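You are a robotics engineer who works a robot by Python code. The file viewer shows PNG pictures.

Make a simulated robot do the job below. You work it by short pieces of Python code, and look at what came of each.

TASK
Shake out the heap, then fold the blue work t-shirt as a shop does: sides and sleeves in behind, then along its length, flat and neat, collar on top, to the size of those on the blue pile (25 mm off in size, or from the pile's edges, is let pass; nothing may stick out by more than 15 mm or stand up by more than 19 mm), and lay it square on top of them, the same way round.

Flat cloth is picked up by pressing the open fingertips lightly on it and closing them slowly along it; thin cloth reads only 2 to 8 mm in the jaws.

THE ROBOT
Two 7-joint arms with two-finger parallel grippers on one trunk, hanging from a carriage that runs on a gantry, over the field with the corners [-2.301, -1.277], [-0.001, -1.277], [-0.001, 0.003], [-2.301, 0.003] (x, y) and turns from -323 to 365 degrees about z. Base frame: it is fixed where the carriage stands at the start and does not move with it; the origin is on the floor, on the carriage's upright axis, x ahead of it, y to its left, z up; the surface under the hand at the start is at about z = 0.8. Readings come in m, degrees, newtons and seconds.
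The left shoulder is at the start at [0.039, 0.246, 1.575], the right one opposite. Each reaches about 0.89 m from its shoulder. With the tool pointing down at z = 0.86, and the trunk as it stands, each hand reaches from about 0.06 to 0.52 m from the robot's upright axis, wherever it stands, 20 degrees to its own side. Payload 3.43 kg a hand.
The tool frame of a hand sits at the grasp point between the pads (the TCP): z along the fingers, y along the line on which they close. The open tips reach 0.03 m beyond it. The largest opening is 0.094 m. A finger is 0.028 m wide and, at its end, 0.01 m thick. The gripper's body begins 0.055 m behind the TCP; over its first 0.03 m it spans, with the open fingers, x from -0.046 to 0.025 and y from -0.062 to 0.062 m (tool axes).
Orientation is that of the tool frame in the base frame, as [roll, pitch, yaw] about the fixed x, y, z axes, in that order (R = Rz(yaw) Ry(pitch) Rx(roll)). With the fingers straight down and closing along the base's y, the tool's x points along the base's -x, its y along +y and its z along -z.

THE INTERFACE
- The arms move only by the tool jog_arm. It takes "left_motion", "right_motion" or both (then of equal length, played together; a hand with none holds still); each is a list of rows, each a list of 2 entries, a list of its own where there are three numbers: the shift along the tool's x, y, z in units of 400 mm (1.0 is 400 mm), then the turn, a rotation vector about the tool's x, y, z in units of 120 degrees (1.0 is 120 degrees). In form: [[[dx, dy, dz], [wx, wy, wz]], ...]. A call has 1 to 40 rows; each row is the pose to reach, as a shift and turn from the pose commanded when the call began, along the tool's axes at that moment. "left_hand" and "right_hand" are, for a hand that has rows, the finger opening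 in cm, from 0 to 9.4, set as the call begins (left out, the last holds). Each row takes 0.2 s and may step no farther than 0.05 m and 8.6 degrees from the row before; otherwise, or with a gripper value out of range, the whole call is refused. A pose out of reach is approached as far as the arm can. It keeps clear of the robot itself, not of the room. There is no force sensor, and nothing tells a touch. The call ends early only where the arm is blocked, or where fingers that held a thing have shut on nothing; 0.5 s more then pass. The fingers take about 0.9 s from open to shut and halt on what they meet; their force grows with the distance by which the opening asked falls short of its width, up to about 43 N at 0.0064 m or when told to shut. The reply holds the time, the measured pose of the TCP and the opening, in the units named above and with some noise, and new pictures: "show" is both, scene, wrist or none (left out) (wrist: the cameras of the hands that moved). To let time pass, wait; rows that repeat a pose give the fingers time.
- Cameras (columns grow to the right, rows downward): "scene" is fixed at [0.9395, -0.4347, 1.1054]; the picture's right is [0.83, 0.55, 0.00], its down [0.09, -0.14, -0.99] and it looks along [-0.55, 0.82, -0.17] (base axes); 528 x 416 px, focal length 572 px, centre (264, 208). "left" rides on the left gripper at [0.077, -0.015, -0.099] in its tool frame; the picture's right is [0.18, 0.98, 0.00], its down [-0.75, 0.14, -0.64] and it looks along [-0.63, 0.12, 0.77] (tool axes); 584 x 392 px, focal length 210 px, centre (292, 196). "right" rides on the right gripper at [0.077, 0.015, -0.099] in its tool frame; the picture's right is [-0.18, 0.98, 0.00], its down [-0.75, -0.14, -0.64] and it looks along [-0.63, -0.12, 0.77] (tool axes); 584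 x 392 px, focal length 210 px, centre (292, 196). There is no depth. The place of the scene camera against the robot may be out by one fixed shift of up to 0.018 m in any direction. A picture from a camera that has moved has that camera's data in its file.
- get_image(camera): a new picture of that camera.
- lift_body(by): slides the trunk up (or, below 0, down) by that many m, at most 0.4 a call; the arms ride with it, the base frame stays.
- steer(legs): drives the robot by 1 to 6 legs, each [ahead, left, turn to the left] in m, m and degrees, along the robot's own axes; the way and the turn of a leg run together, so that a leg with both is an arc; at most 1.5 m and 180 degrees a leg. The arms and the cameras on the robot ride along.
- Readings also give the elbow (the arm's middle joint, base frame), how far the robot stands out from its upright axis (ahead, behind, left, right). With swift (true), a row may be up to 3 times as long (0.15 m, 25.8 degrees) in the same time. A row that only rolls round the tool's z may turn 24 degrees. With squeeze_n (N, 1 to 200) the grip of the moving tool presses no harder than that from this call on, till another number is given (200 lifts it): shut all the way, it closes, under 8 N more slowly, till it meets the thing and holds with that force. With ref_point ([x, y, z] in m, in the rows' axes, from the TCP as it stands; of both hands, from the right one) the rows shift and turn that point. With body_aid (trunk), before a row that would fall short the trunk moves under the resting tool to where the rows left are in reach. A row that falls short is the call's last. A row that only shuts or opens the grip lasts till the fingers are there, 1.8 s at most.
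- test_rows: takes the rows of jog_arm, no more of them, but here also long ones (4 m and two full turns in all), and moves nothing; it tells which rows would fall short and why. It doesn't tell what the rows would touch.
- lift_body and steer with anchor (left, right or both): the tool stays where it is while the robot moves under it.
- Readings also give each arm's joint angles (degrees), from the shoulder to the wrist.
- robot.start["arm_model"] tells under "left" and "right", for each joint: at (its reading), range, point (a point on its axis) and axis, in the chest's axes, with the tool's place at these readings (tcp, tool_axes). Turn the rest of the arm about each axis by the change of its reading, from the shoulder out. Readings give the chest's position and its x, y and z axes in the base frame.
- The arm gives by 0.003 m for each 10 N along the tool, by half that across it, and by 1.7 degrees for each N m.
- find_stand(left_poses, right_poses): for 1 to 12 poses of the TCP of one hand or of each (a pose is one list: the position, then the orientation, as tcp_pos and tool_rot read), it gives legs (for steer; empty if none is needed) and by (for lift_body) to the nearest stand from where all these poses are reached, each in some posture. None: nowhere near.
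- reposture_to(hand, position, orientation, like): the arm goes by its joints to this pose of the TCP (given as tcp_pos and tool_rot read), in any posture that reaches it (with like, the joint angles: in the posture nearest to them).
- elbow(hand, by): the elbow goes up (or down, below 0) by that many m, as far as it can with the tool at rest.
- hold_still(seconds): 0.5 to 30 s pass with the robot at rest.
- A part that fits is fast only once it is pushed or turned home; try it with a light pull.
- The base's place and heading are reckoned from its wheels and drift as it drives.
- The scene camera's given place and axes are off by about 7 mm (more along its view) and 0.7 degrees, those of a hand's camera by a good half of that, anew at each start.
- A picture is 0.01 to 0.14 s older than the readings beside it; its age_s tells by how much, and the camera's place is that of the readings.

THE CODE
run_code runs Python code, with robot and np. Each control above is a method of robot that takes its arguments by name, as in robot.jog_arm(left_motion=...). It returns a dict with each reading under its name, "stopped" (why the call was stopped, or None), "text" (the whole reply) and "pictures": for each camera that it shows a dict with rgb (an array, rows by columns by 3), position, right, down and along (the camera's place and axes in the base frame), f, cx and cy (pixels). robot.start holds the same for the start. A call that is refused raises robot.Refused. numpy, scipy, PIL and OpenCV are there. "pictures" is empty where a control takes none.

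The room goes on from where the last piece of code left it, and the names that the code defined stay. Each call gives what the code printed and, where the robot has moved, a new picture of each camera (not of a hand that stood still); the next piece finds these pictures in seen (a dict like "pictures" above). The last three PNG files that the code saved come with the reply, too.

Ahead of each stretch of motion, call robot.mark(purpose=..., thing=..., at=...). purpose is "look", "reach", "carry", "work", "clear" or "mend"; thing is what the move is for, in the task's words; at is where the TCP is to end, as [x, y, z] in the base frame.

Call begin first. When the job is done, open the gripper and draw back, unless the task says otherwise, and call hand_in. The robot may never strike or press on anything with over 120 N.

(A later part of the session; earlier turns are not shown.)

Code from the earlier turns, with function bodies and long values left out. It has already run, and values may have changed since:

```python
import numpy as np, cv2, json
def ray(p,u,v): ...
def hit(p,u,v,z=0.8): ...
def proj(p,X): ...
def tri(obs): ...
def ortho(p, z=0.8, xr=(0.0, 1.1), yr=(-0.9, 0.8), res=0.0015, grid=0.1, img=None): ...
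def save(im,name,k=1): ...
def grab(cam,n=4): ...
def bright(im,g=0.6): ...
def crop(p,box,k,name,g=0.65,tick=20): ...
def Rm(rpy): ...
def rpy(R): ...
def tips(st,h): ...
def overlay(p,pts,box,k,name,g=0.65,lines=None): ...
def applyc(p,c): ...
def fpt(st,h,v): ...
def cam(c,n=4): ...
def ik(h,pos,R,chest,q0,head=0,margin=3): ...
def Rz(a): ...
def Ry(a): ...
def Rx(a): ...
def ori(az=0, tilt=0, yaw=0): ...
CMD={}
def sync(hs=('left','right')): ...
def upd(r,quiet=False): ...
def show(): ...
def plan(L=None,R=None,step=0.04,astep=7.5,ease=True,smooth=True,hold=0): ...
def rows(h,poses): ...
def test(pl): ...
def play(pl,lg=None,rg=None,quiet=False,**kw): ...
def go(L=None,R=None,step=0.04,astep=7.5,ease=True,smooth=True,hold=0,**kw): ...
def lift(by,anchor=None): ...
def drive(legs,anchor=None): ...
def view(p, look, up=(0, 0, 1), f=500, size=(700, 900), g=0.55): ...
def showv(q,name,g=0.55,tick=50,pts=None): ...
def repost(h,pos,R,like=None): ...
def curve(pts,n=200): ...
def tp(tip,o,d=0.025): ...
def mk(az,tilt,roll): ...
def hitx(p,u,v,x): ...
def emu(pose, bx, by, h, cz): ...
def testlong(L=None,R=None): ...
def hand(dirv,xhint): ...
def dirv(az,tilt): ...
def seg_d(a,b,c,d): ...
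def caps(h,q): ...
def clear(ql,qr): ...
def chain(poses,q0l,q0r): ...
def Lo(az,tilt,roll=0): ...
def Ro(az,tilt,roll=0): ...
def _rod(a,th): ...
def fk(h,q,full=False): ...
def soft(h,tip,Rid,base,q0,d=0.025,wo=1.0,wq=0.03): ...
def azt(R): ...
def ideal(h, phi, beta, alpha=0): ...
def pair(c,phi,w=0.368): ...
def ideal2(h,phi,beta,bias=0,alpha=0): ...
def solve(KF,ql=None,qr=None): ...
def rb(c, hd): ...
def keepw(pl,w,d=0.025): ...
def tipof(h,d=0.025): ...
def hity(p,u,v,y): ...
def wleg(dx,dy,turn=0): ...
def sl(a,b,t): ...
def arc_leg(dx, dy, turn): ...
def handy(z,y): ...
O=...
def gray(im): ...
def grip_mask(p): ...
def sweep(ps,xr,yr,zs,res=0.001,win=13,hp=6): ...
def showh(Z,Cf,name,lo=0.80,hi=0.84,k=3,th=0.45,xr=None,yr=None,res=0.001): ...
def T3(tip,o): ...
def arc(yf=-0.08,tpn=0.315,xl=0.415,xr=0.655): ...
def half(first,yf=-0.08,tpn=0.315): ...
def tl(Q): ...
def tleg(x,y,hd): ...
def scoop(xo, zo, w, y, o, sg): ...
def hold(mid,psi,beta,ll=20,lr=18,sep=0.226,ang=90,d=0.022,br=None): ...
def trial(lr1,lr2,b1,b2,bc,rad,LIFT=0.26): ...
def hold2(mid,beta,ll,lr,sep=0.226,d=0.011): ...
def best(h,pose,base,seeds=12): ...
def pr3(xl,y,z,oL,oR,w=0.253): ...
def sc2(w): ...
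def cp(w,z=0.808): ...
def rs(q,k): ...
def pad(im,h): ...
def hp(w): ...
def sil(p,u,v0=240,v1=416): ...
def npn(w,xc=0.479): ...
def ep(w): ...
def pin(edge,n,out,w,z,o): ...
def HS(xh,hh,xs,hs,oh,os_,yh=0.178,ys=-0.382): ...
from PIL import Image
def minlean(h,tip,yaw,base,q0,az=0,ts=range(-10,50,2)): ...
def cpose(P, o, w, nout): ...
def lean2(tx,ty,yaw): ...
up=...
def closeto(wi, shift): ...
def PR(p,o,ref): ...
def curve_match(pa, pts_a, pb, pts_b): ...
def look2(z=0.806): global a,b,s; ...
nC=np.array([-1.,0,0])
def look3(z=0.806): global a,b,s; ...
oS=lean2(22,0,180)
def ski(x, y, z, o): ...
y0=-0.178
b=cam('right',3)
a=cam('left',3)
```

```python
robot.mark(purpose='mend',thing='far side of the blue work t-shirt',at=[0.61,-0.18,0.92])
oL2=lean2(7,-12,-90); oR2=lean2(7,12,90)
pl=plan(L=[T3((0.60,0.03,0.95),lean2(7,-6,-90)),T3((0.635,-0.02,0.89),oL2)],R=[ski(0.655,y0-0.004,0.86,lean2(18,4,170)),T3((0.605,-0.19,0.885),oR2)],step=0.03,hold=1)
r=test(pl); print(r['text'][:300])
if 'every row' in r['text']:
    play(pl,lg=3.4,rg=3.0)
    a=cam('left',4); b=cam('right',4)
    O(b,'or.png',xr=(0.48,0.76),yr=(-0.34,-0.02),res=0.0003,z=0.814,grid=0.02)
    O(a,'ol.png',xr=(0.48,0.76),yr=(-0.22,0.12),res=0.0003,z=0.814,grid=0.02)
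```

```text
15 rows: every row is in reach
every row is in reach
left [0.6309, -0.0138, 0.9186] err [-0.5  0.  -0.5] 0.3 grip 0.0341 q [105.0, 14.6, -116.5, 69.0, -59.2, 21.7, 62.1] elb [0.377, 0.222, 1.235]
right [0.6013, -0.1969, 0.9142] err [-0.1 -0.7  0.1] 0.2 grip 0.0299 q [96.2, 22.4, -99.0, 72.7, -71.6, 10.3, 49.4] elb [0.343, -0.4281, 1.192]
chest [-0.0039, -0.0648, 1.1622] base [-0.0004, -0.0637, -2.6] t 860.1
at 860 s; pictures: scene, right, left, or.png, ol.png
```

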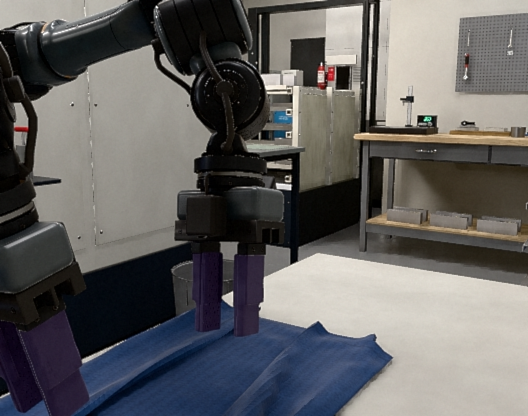

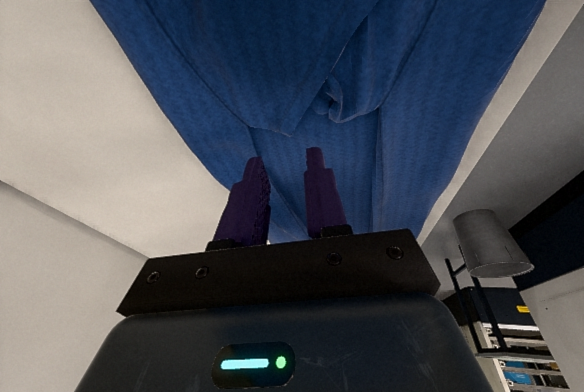

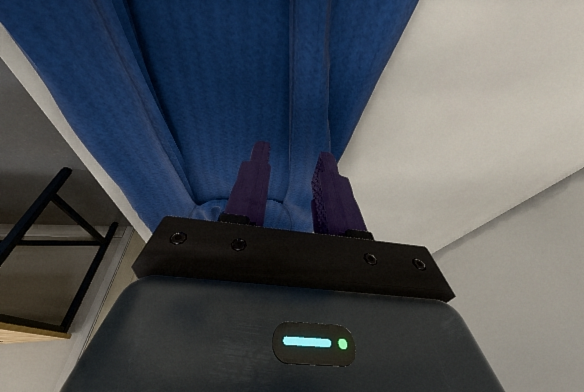

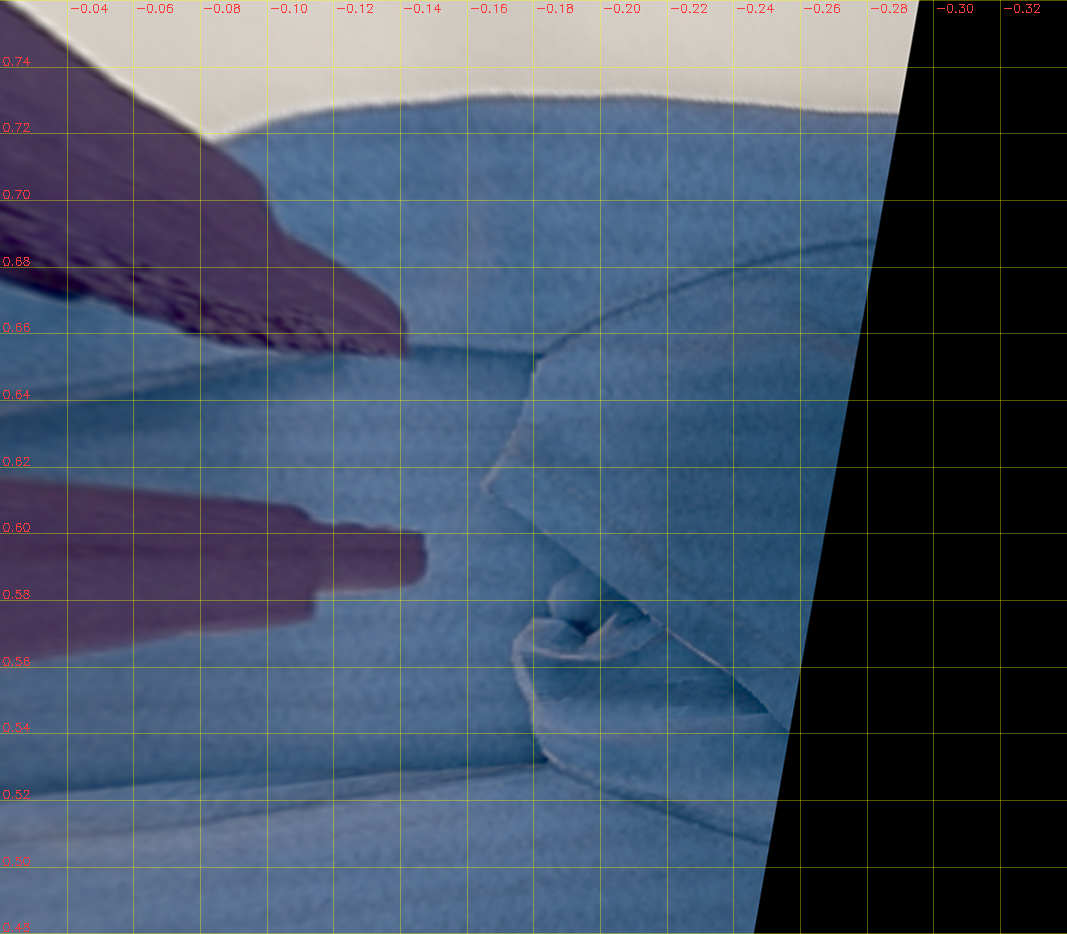

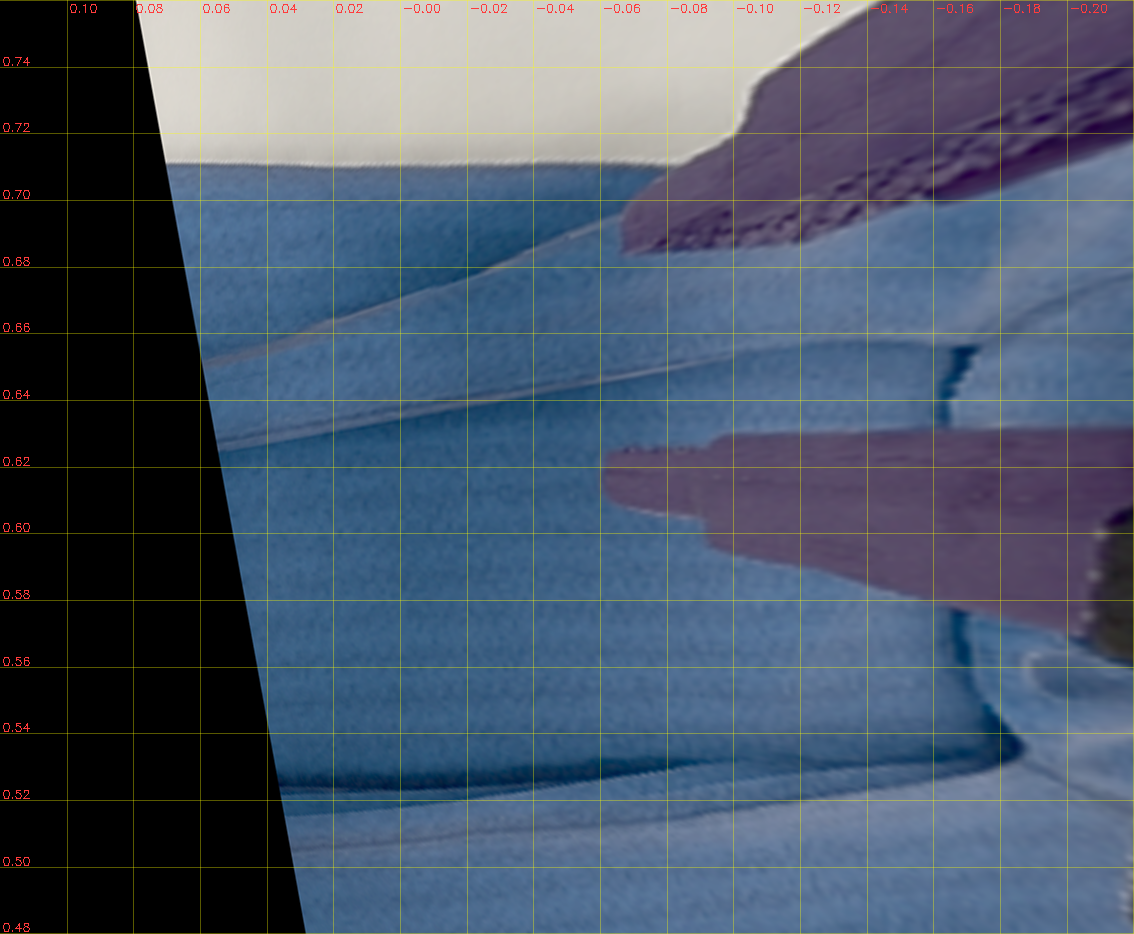

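```python
nK=np.array([-0.27,0.96,0]); nK/=np.linalg.norm(nK)
oK=lean2(6,-4,195); oM=lean2(7,-9,-90)
def cp2(P,o,w,n):
    s_=np.sign(o[:,1]@n); tip=np.array(P,float)-s_*o[:,1]*w/2+[0,0,0.014*abs(o[2,0])]; return T3(tip,o)
PK=np.array([0.613,-0.166,0.8062])+nK*0.007; PM=np.array([0.631,-0.02,0.8062])
gK=cp2(PK,oK,0.03,nK); gM=cp2(PM,oM,0.036,nC)
pl=plan(L=[up(gM,(0,0,0.05)),up(gM,(0,0,0.025)),gM],R=[up(gK,(0,-0.005,0.05)),up(gK,(0,0,0.025)),gK],step=0.02,hold=1)
r=test(pl); print(r['text'][:300])
if 'every row' in r['text']:
    play(pl,lg=3.6,rg=3.0)
    a=cam('left',3); b=cam('right',3); crop(a,(220,70,380,220),5,'c1.png'); crop(b,(210,80,370,230),5,'c2.png')
```

```text
19 rows: every row is in reach
every row is in reach
left [0.6446, -0.0148, 0.8397] err [-0.7  0.4 -0.3] 0.2 grip 0.0361 q [97.9, 9.2, -121.6, 60.5, -54.4, 20.0, 60.7] elb [0.386, 0.191, 1.19]
right [0.6116, -0.1722, 0.8382] err [-0.2 -0.6 -0.3] 0.1 grip 0.0299 q [100.4, 1.8, -126.5, 61.1, -62.3, 18.9, -45.3] elb [0.362, -0.314, 1.203]
chest [-0.0039, -0.0648, 1.16] base [-0.0004, -0.0637, -2.6] t 864.8
at 865 s; pictures: scene, right, left, c1.png, c2.png
```

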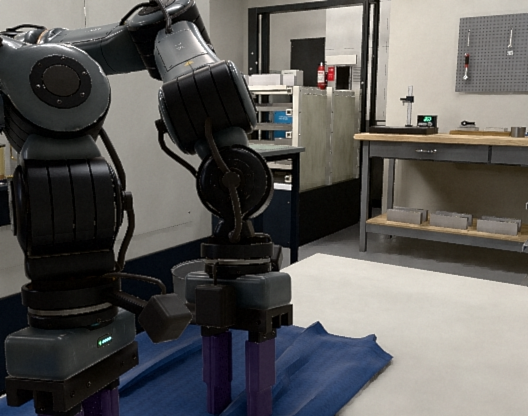

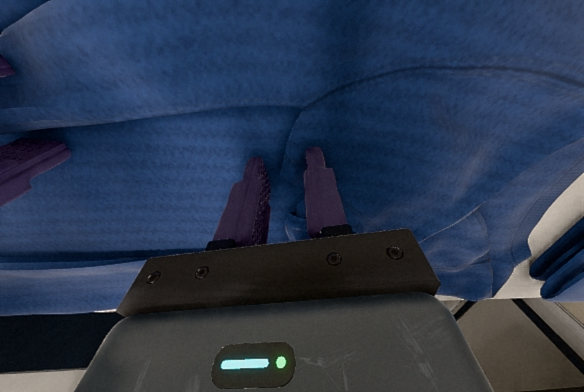

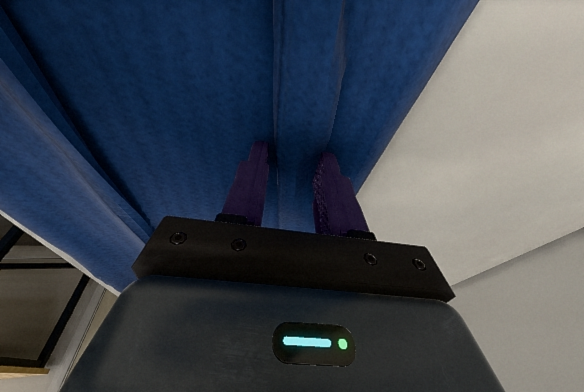

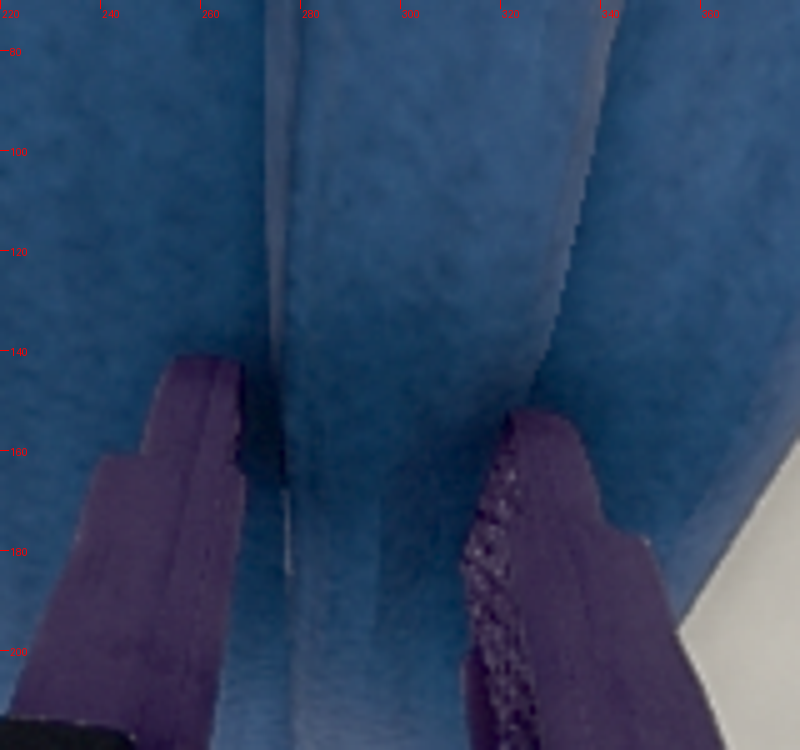

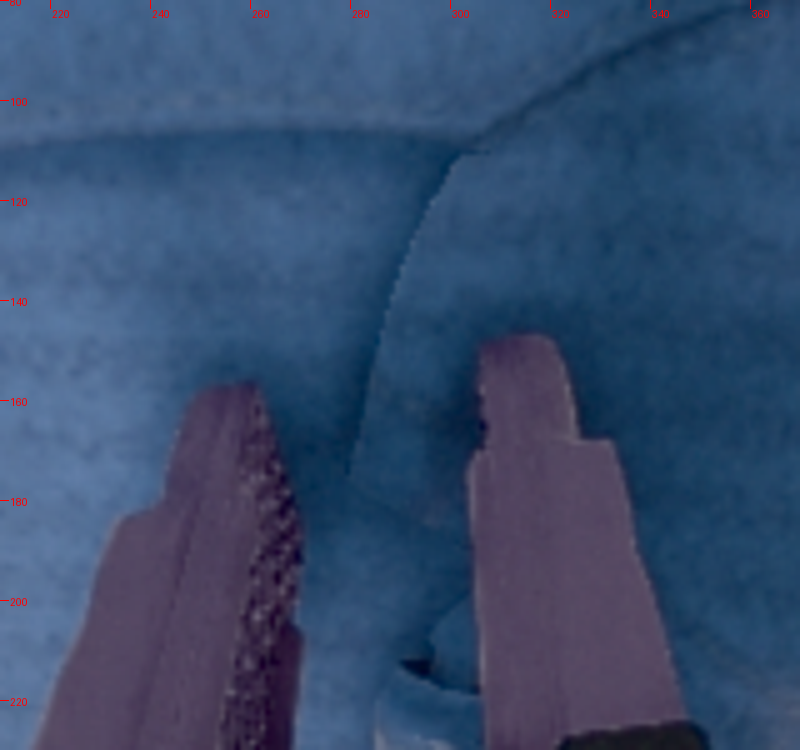

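```python
for wi,d,hd_ in ((0.022,0.006,1),(0.011,0.011,1),(0.0,0.015,3)):
    ww=max(wi,0.003)
    r=go(L=[cp2(PM-nC*d+[0,0,0.0006],oM,ww,nC)],R=[cp2(PK-nK*d+[0,0,-0.0008],oK,ww,nK)],step=0.003,ease=False,hold=hd_,lg=wi*100,rg=wi*100,quiet=wi>0)
    if r.get('stopped'): break
pL0=CMD['left'][0].copy(); pR0=CMD['right'][0].copy()
go(L=[(pL0+[-0.008,0,0.006],None),(pL0+[-0.02,0,0.008],None)],R=[(pR0+[-0.008,0,0.006],None),(pR0+[-0.022,0.002,0.009],None)],step=0.008,hold=1)
a=cam('left',3); b=cam('right',3)
O(b,'or.png',xr=(0.50,0.76),yr=(-0.40,0.06),res=0.0004,z=0.812,grid=0.02)
O(a,'ol.png',xr=(0.50,0.76),yr=(-0.22,0.12),res=0.0004,z=0.812,grid=0.02)
```

```text
left [0.6438, -0.0155, 0.8391] err [-0.1 -0.2  0.5] 0.4 grip 0.0037 q [97.8, 9.4, -121.4, 60.9, -54.4, 19.5, 60.9] elb [0.386, 0.192, 1.19]
right [0.6125, -0.1742, 0.8368] err [ 0.1 -1.1  0.3] 0.1 grip 0.0024 q [100.2, 1.9, -126.6, 61.0, -62.2, 18.8, -45.5] elb [0.362, -0.315, 1.202]
chest [-0.0036, -0.065, 1.16] base [-0.0004, -0.0637, -2.6] t 873.4
left [0.6235, -0.0149, 0.8464] err [-0.4  0.4 -0.2] 0.3 grip 0.0035 q [99.2, 12.6, -119.5, 68.4, -55.4, 16.1, 63.5] elb [0.384, 0.211, 1.199]
right [0.5903, -0.1721, 0.846] err [-0.1 -1.   0.5] 0.2 grip 0.0024 q [102.2, 5.1, -124.3, 69.2, -63.3, 15.6, -42.0] elb [0.36, -0.333, 1.215]
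chest [-0.0039, -0.0649, 1.16] base [-0.0004, -0.0637, -2.6] t 874.7
at 875 s; pictures: scene, right, left, or.png, ol.png
```

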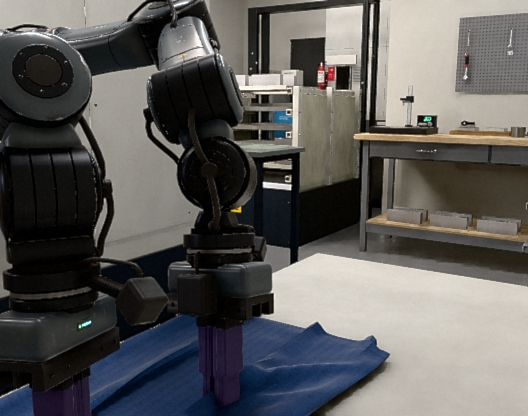

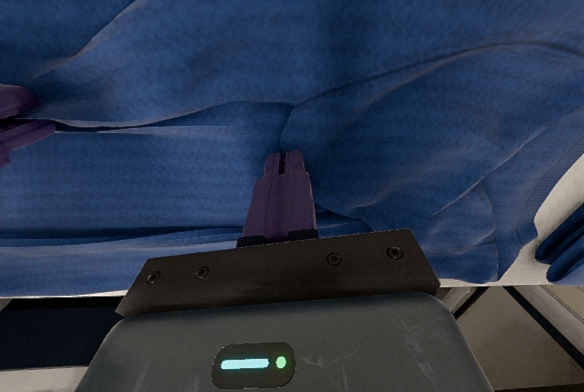

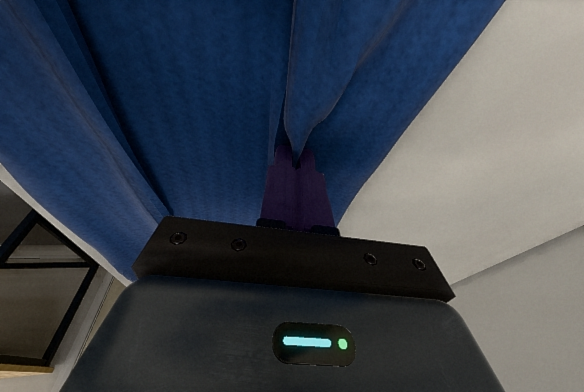

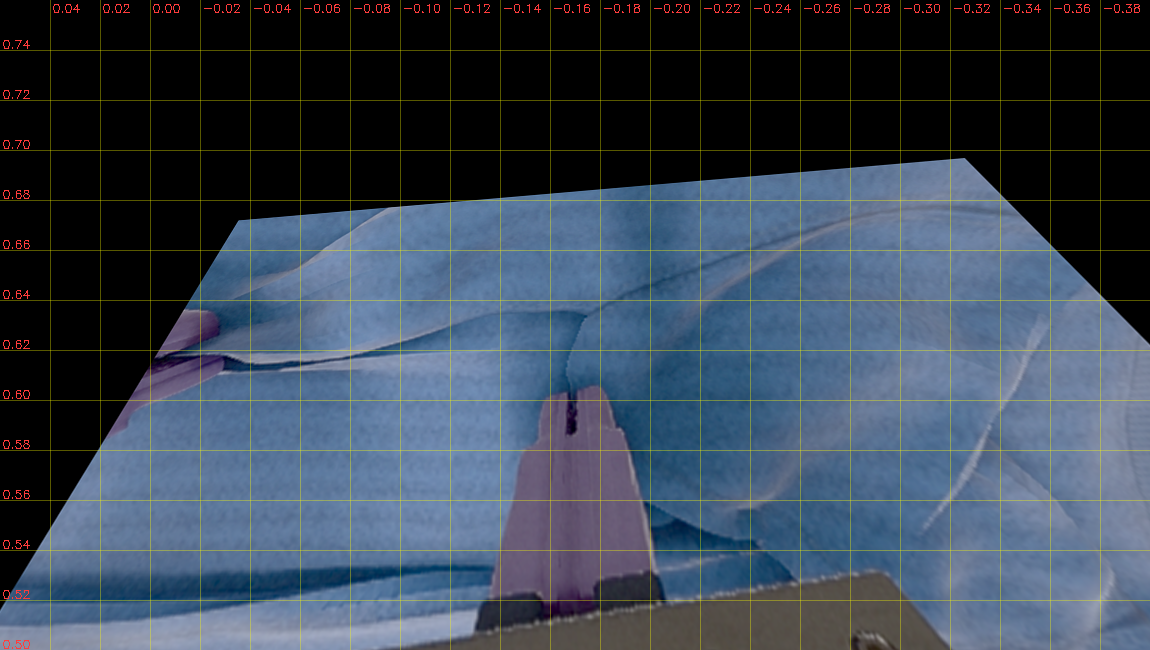

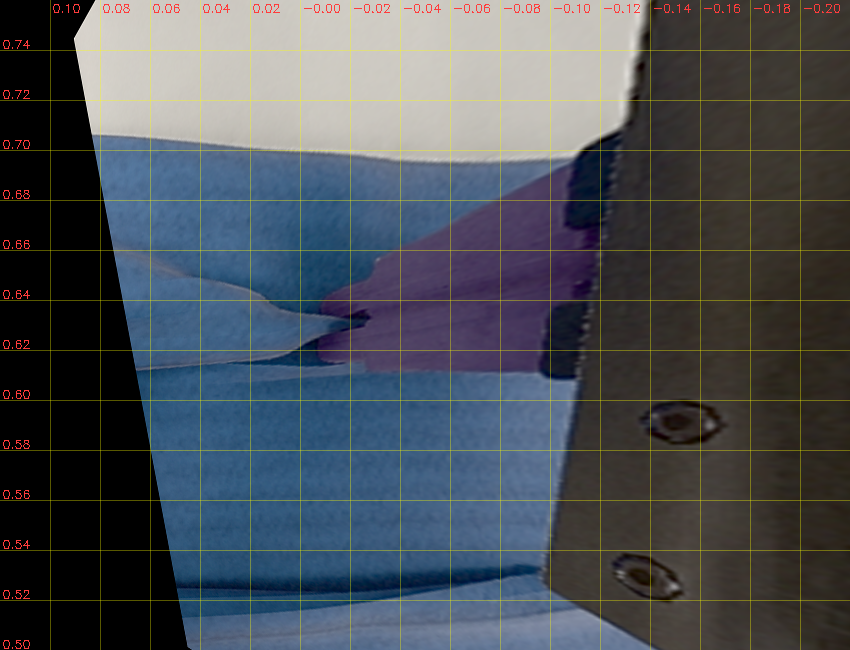

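```python
go(L=[(pL0+[-0.014,0,0.014],None),(pL0+[-0.006,0,0.010],None)],R=[(pR0+[-0.024,0.003,0.008],None),(pR0+[-0.024,0.003,0.005],None)],step=0.006,hold=0,quiet=True)
robot.mark(purpose='clear',thing='far side of the blue work t-shirt',at=[0.58,-0.2,1.0])
go(L=[(pL0+[-0.012,0,0.008],None)],R=[(None,None)],hold=3,lg=3.4,rg=2.6,quiet=True)
pl=plan(L=[(pL0+[-0.036,0,0.008],None),(pL0+[-0.05,0.005,0.03],None),T3((0.585,0.02,0.90),lean2(7,-6,-90)),T3((0.58,0.07,0.97),ori(0,8,-90))],
        R=[(pR0+[-0.026,0.014,0.009],None),(pR0+[-0.028,0.018,0.03],None),T3((0.58,-0.17,0.90),lean2(14,0,188)),T3((0.575,-0.19,0.985),ori(0,24,182))],step=0.025,hold=1)
r=test(pl); print(r['text'][:200])
if 'every row' in r['text']:
    play(pl)
    a=cam('left',4); b=cam('right',4); s=cam('scene',4); V=[b]
    O(a,'ol.png',xr=(0.38,0.78),yr=(-0.30,0.28),res=0.0005,z=0.812,grid=0.02)
    O(b,'or.png',xr=(0.38,0.78),yr=(-0.48,0.24),res=0.0006,z=0.812,grid=0.02)
    crop(s,(60,270,420,416),4,'c3.png')
```

```text
11 rows: every row is in reach
every row is in reach
left [0.5747, 0.0702, 0.9995] err [-1.1  0.2 -0.2] 0.3 grip 0.0337 q [119.1, 24.1, -117.8, 88.0, -72.3, 19.9, 64.8] elb [0.34, 0.278, 1.304]
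right [0.5628, -0.1905, 1.0125] err [ 0.  -0.5  0.1] 0.2 grip 0.0264 q [118.4, 23.0, -111.5, 98.5, -68.8, 1.4, -19.7] elb [0.309, -0.432, 1.304]
chest [-0.0039, -0.0647, 1.1607] base [-0.0004, -0.0637, -2.6] t 879.8
at 880 s; pictures: scene, right, left, ol.png, or.png, c3.png
```

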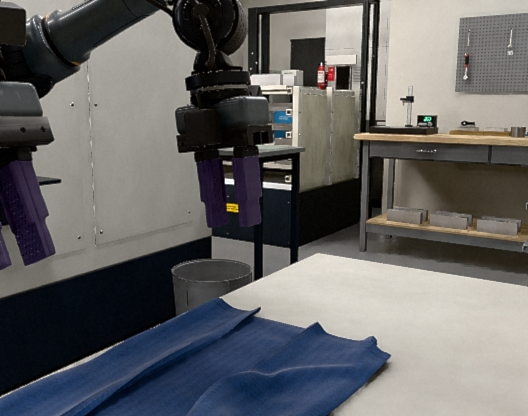

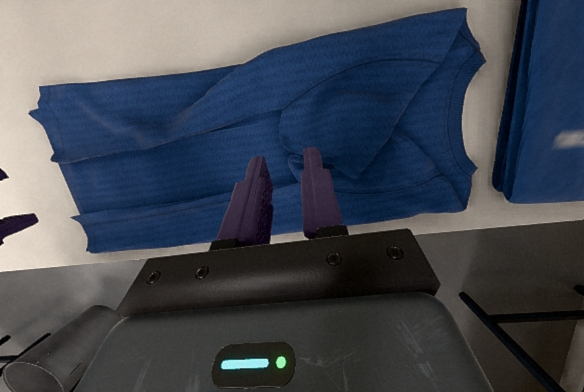

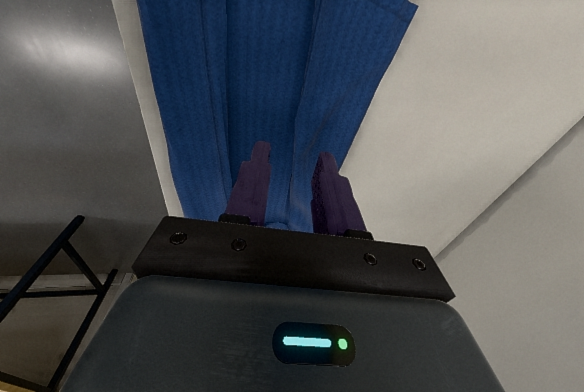

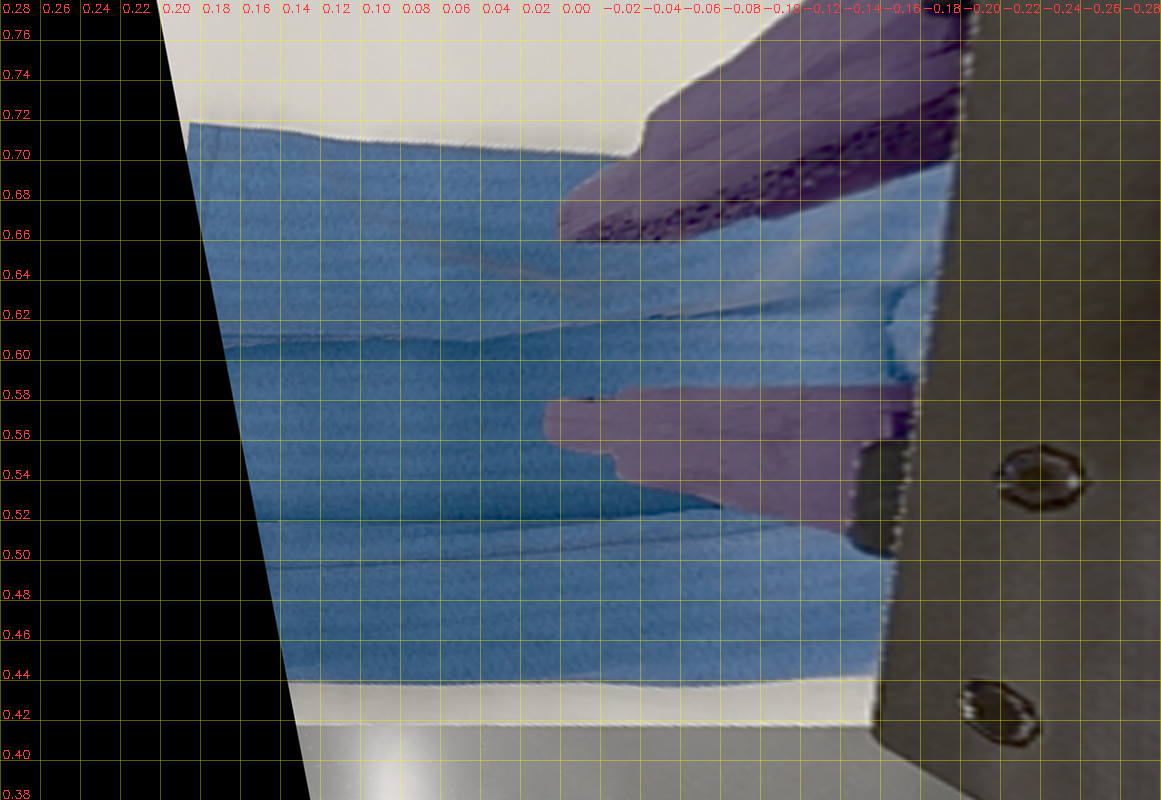

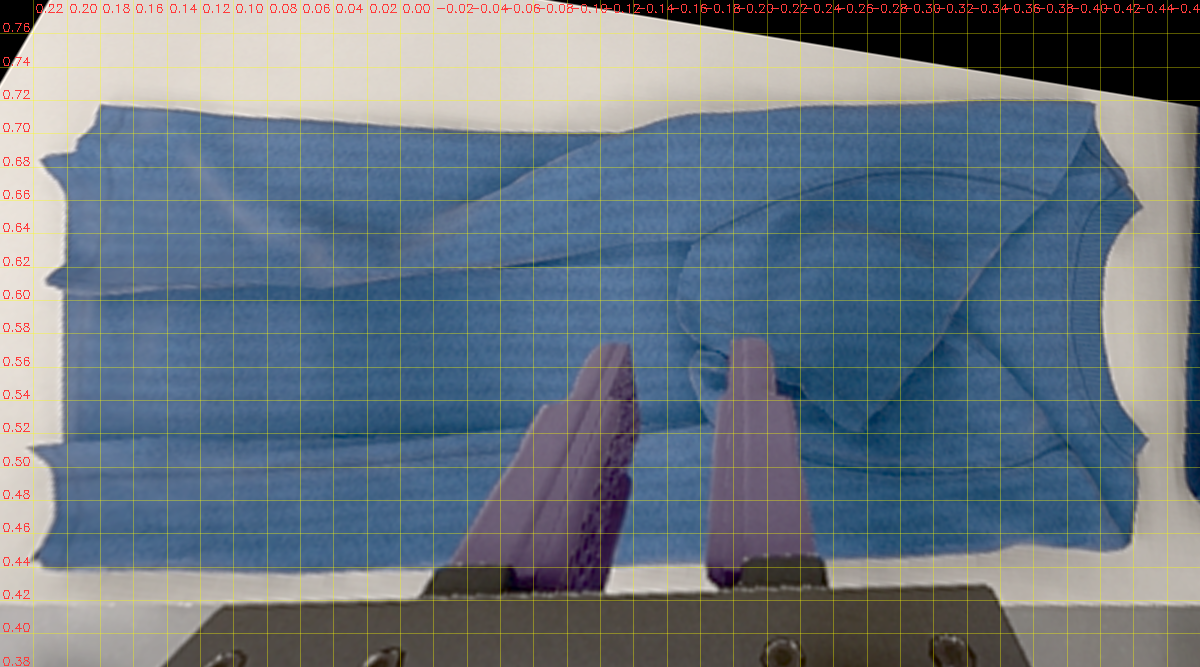

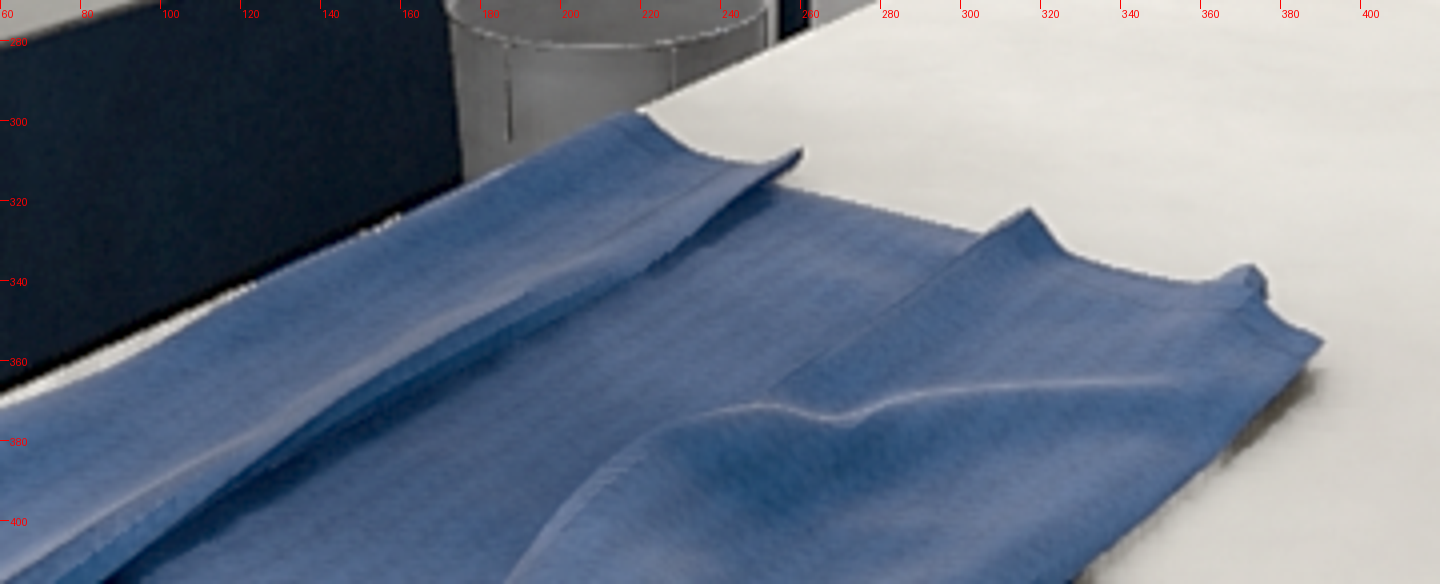

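```python
robot.mark(purpose='work',thing='far side of the blue work t-shirt',at=[0.64,-0.03,0.845])
pl=plan(L=[T3((0.58,0.22,0.98),ori(0,8,-90))],R=[T3((0.60,-0.10,0.95),ori(0,22,182))],step=0.035,hold=1)
play(pl,rg=6.0,quiet=True)
b=cam('right',4); V.append(b); a2=cam('left',4)
Z,Cf=sweep(V,(0.42,0.74),(-0.43,0.23),np.arange(0.798,0.85,0.001),win=13); showh(Z,Cf,'h.png',hi=0.84,k=2)
Z,Cf=sweep([a,a2],(0.42,0.74),(-0.2,0.23),np.arange(0.798,0.85,0.001),win=13); showh(Z,Cf,'h2.png',hi=0.84,k=2)
crop(b,(0,0,400,240),3,'c1.png')
```

```text
at 881 s; pictures: scene, right, left, h.png, h2.png, c1.png
```

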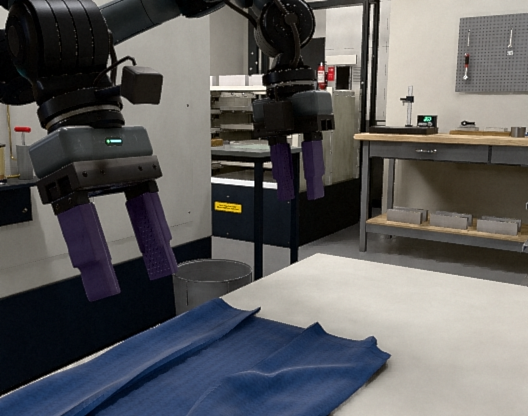

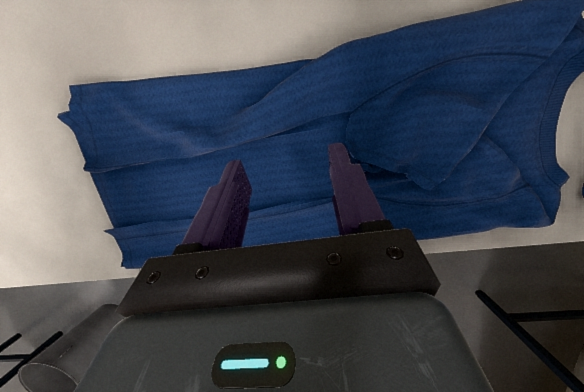

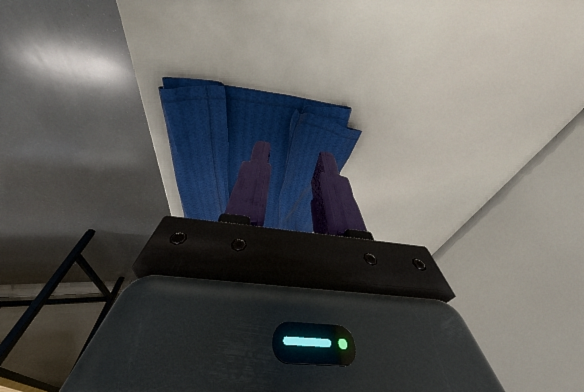

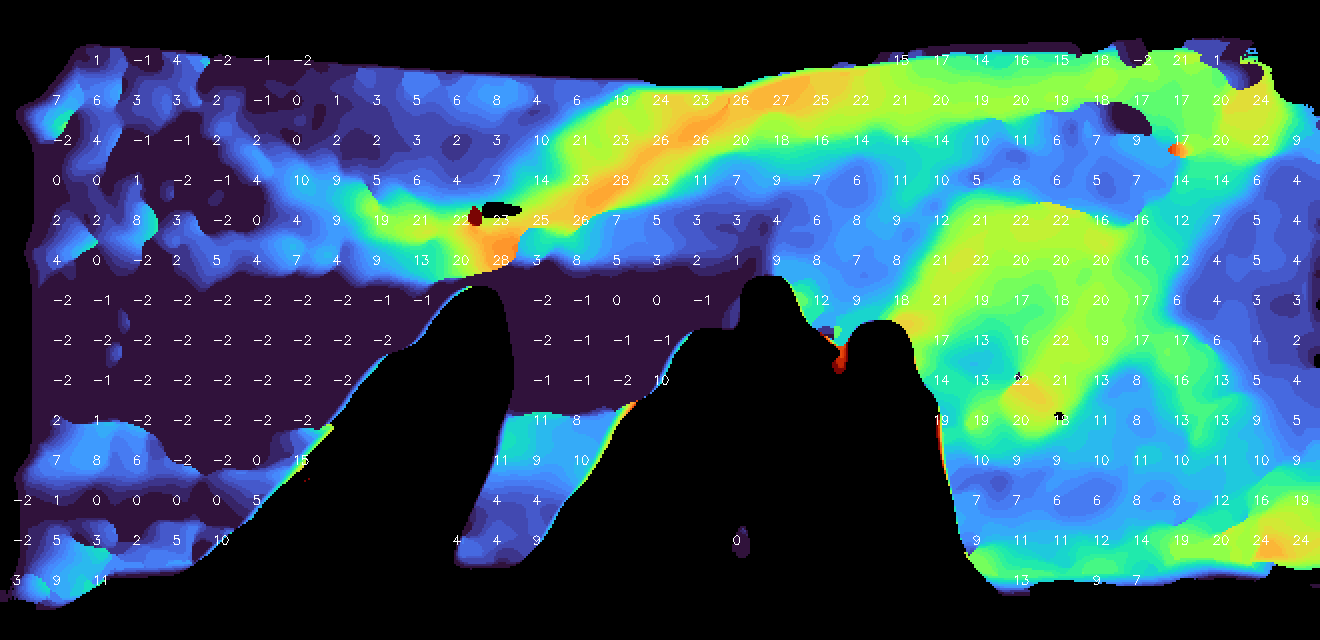

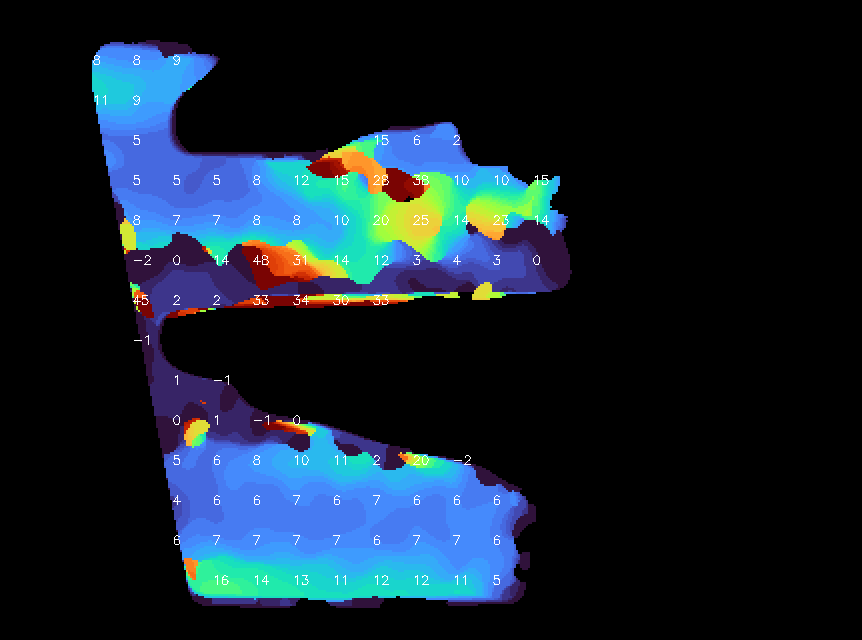

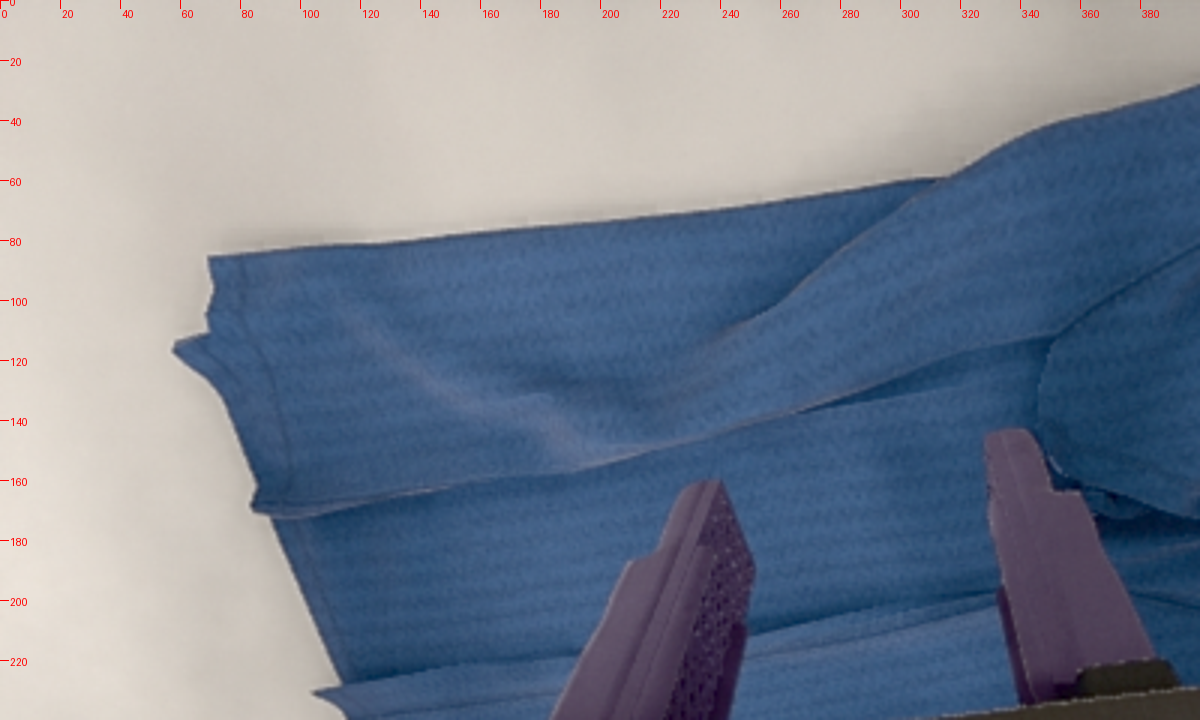

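```python
oP=lean2(8,0,213)
def pat(x,y,z,o): return T3(np.array([x,y,z+0.014*abs(o[2,0])+0.03*abs(o[2,1])]),o)
pl=plan(R=[pat(0.65,-0.055,0.86,oP),pat(0.652,-0.055,0.83,oP),pat(0.654,-0.054,0.807,oP)],step=0.018,hold=2)
r=test(pl); print(r['text'][:200])
if 'every row' in r['text']:
    play(pl,rg=6.5)
    b=cam('right',3); crop(b,(40,0,520,250),2,'c1.png'); O(b,'or.png',xr=(0.56,0.76),yr=(-0.25,0.15),res=0.0004,z=0.808,grid=0.02)
```

```text
13 rows: every row is in reach
every row is in reach
left [0.5748, 0.2198, 1.0093] err [-1.  -0.2 -0.4] 0.3 grip 0.0337 q [125.0, 40.7, -125.4, 90.4, -73.3, 20.0, 48.9] elb [0.291, 0.369, 1.303]
right [0.6504, -0.0546, 0.8411] err [ 0.6 -0.6  0.5] 0.3 grip 0.0653 q [92.4, -23.2, -143.9, 26.0, -55.3, 41.9, -60.2] elb [0.336, -0.177, 1.149]
chest [-0.0039, -0.0648, 1.1608] base [-0.0004, -0.0637, -2.6] t 884.0
at 884 s; pictures: scene, right, c1.png, or.png
```

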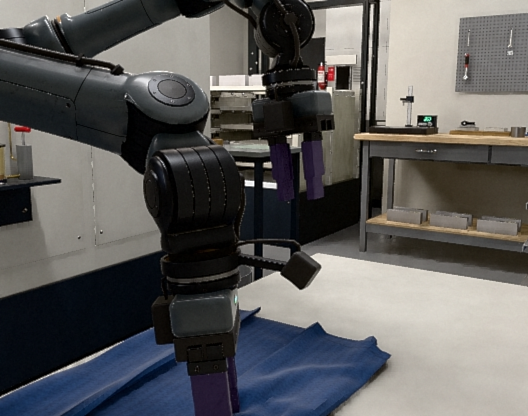

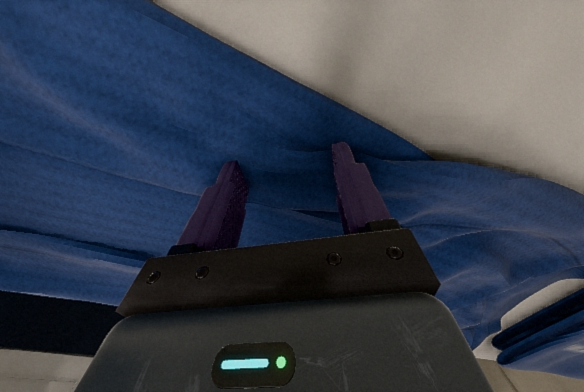

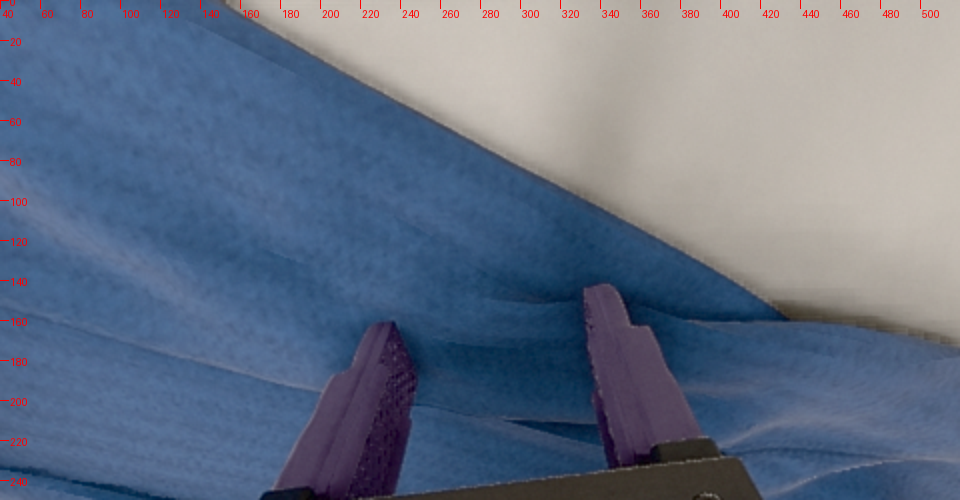

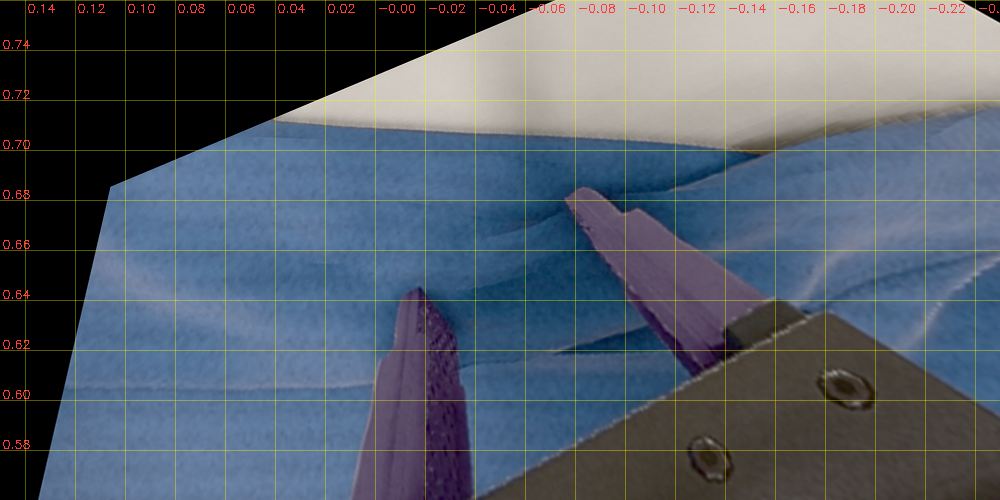

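```python
go(R=[pat(0.638,-0.055,0.807,oP)],step=0.006,hold=0,quiet=True)
pl=plan(R=[pat(0.634,-0.056,0.83,oP),T3((0.61,-0.09,0.90),ori(0,16,195)),T3((0.585,-0.14,0.96),ori(0,24,182))],step=0.03,hold=1)
r=test(pl); print(r['text'][:200])
if 'every row' in r['text']:
    play(pl)
    b=cam('right',4); V=[b]; s=cam('scene',4)
    O(b,'or.png',xr=(0.38,0.78),yr=(-0.48,0.24),res=0.0006,z=0.812,grid=0.02); crop(s,(60,270,420,416),4,'c3.png')
```

```text
9 rows: every row is in reach
every row is in reach
left [0.575, 0.2204, 1.0094] err [-0.8  0.4 -0.3] 0.3 grip 0.0337 q [125.0, 40.7, -125.4, 90.4, -73.3, 20.0, 48.8] elb [0.291, 0.37, 1.303]
right [0.5727, -0.1402, 0.9875] err [-0.1 -0.2  0.1] 0.1 grip 0.0653 q [113.0, 15.3, -109.0, 91.9, -69.8, -1.3, -18.0] elb [0.333, -0.388, 1.2831]
chest [-0.0039, -0.0646, 1.1612] base [-0.0004, -0.0637, -2.6] t 887.2
at 887 s; pictures: scene, right, or.png, c3.png
```

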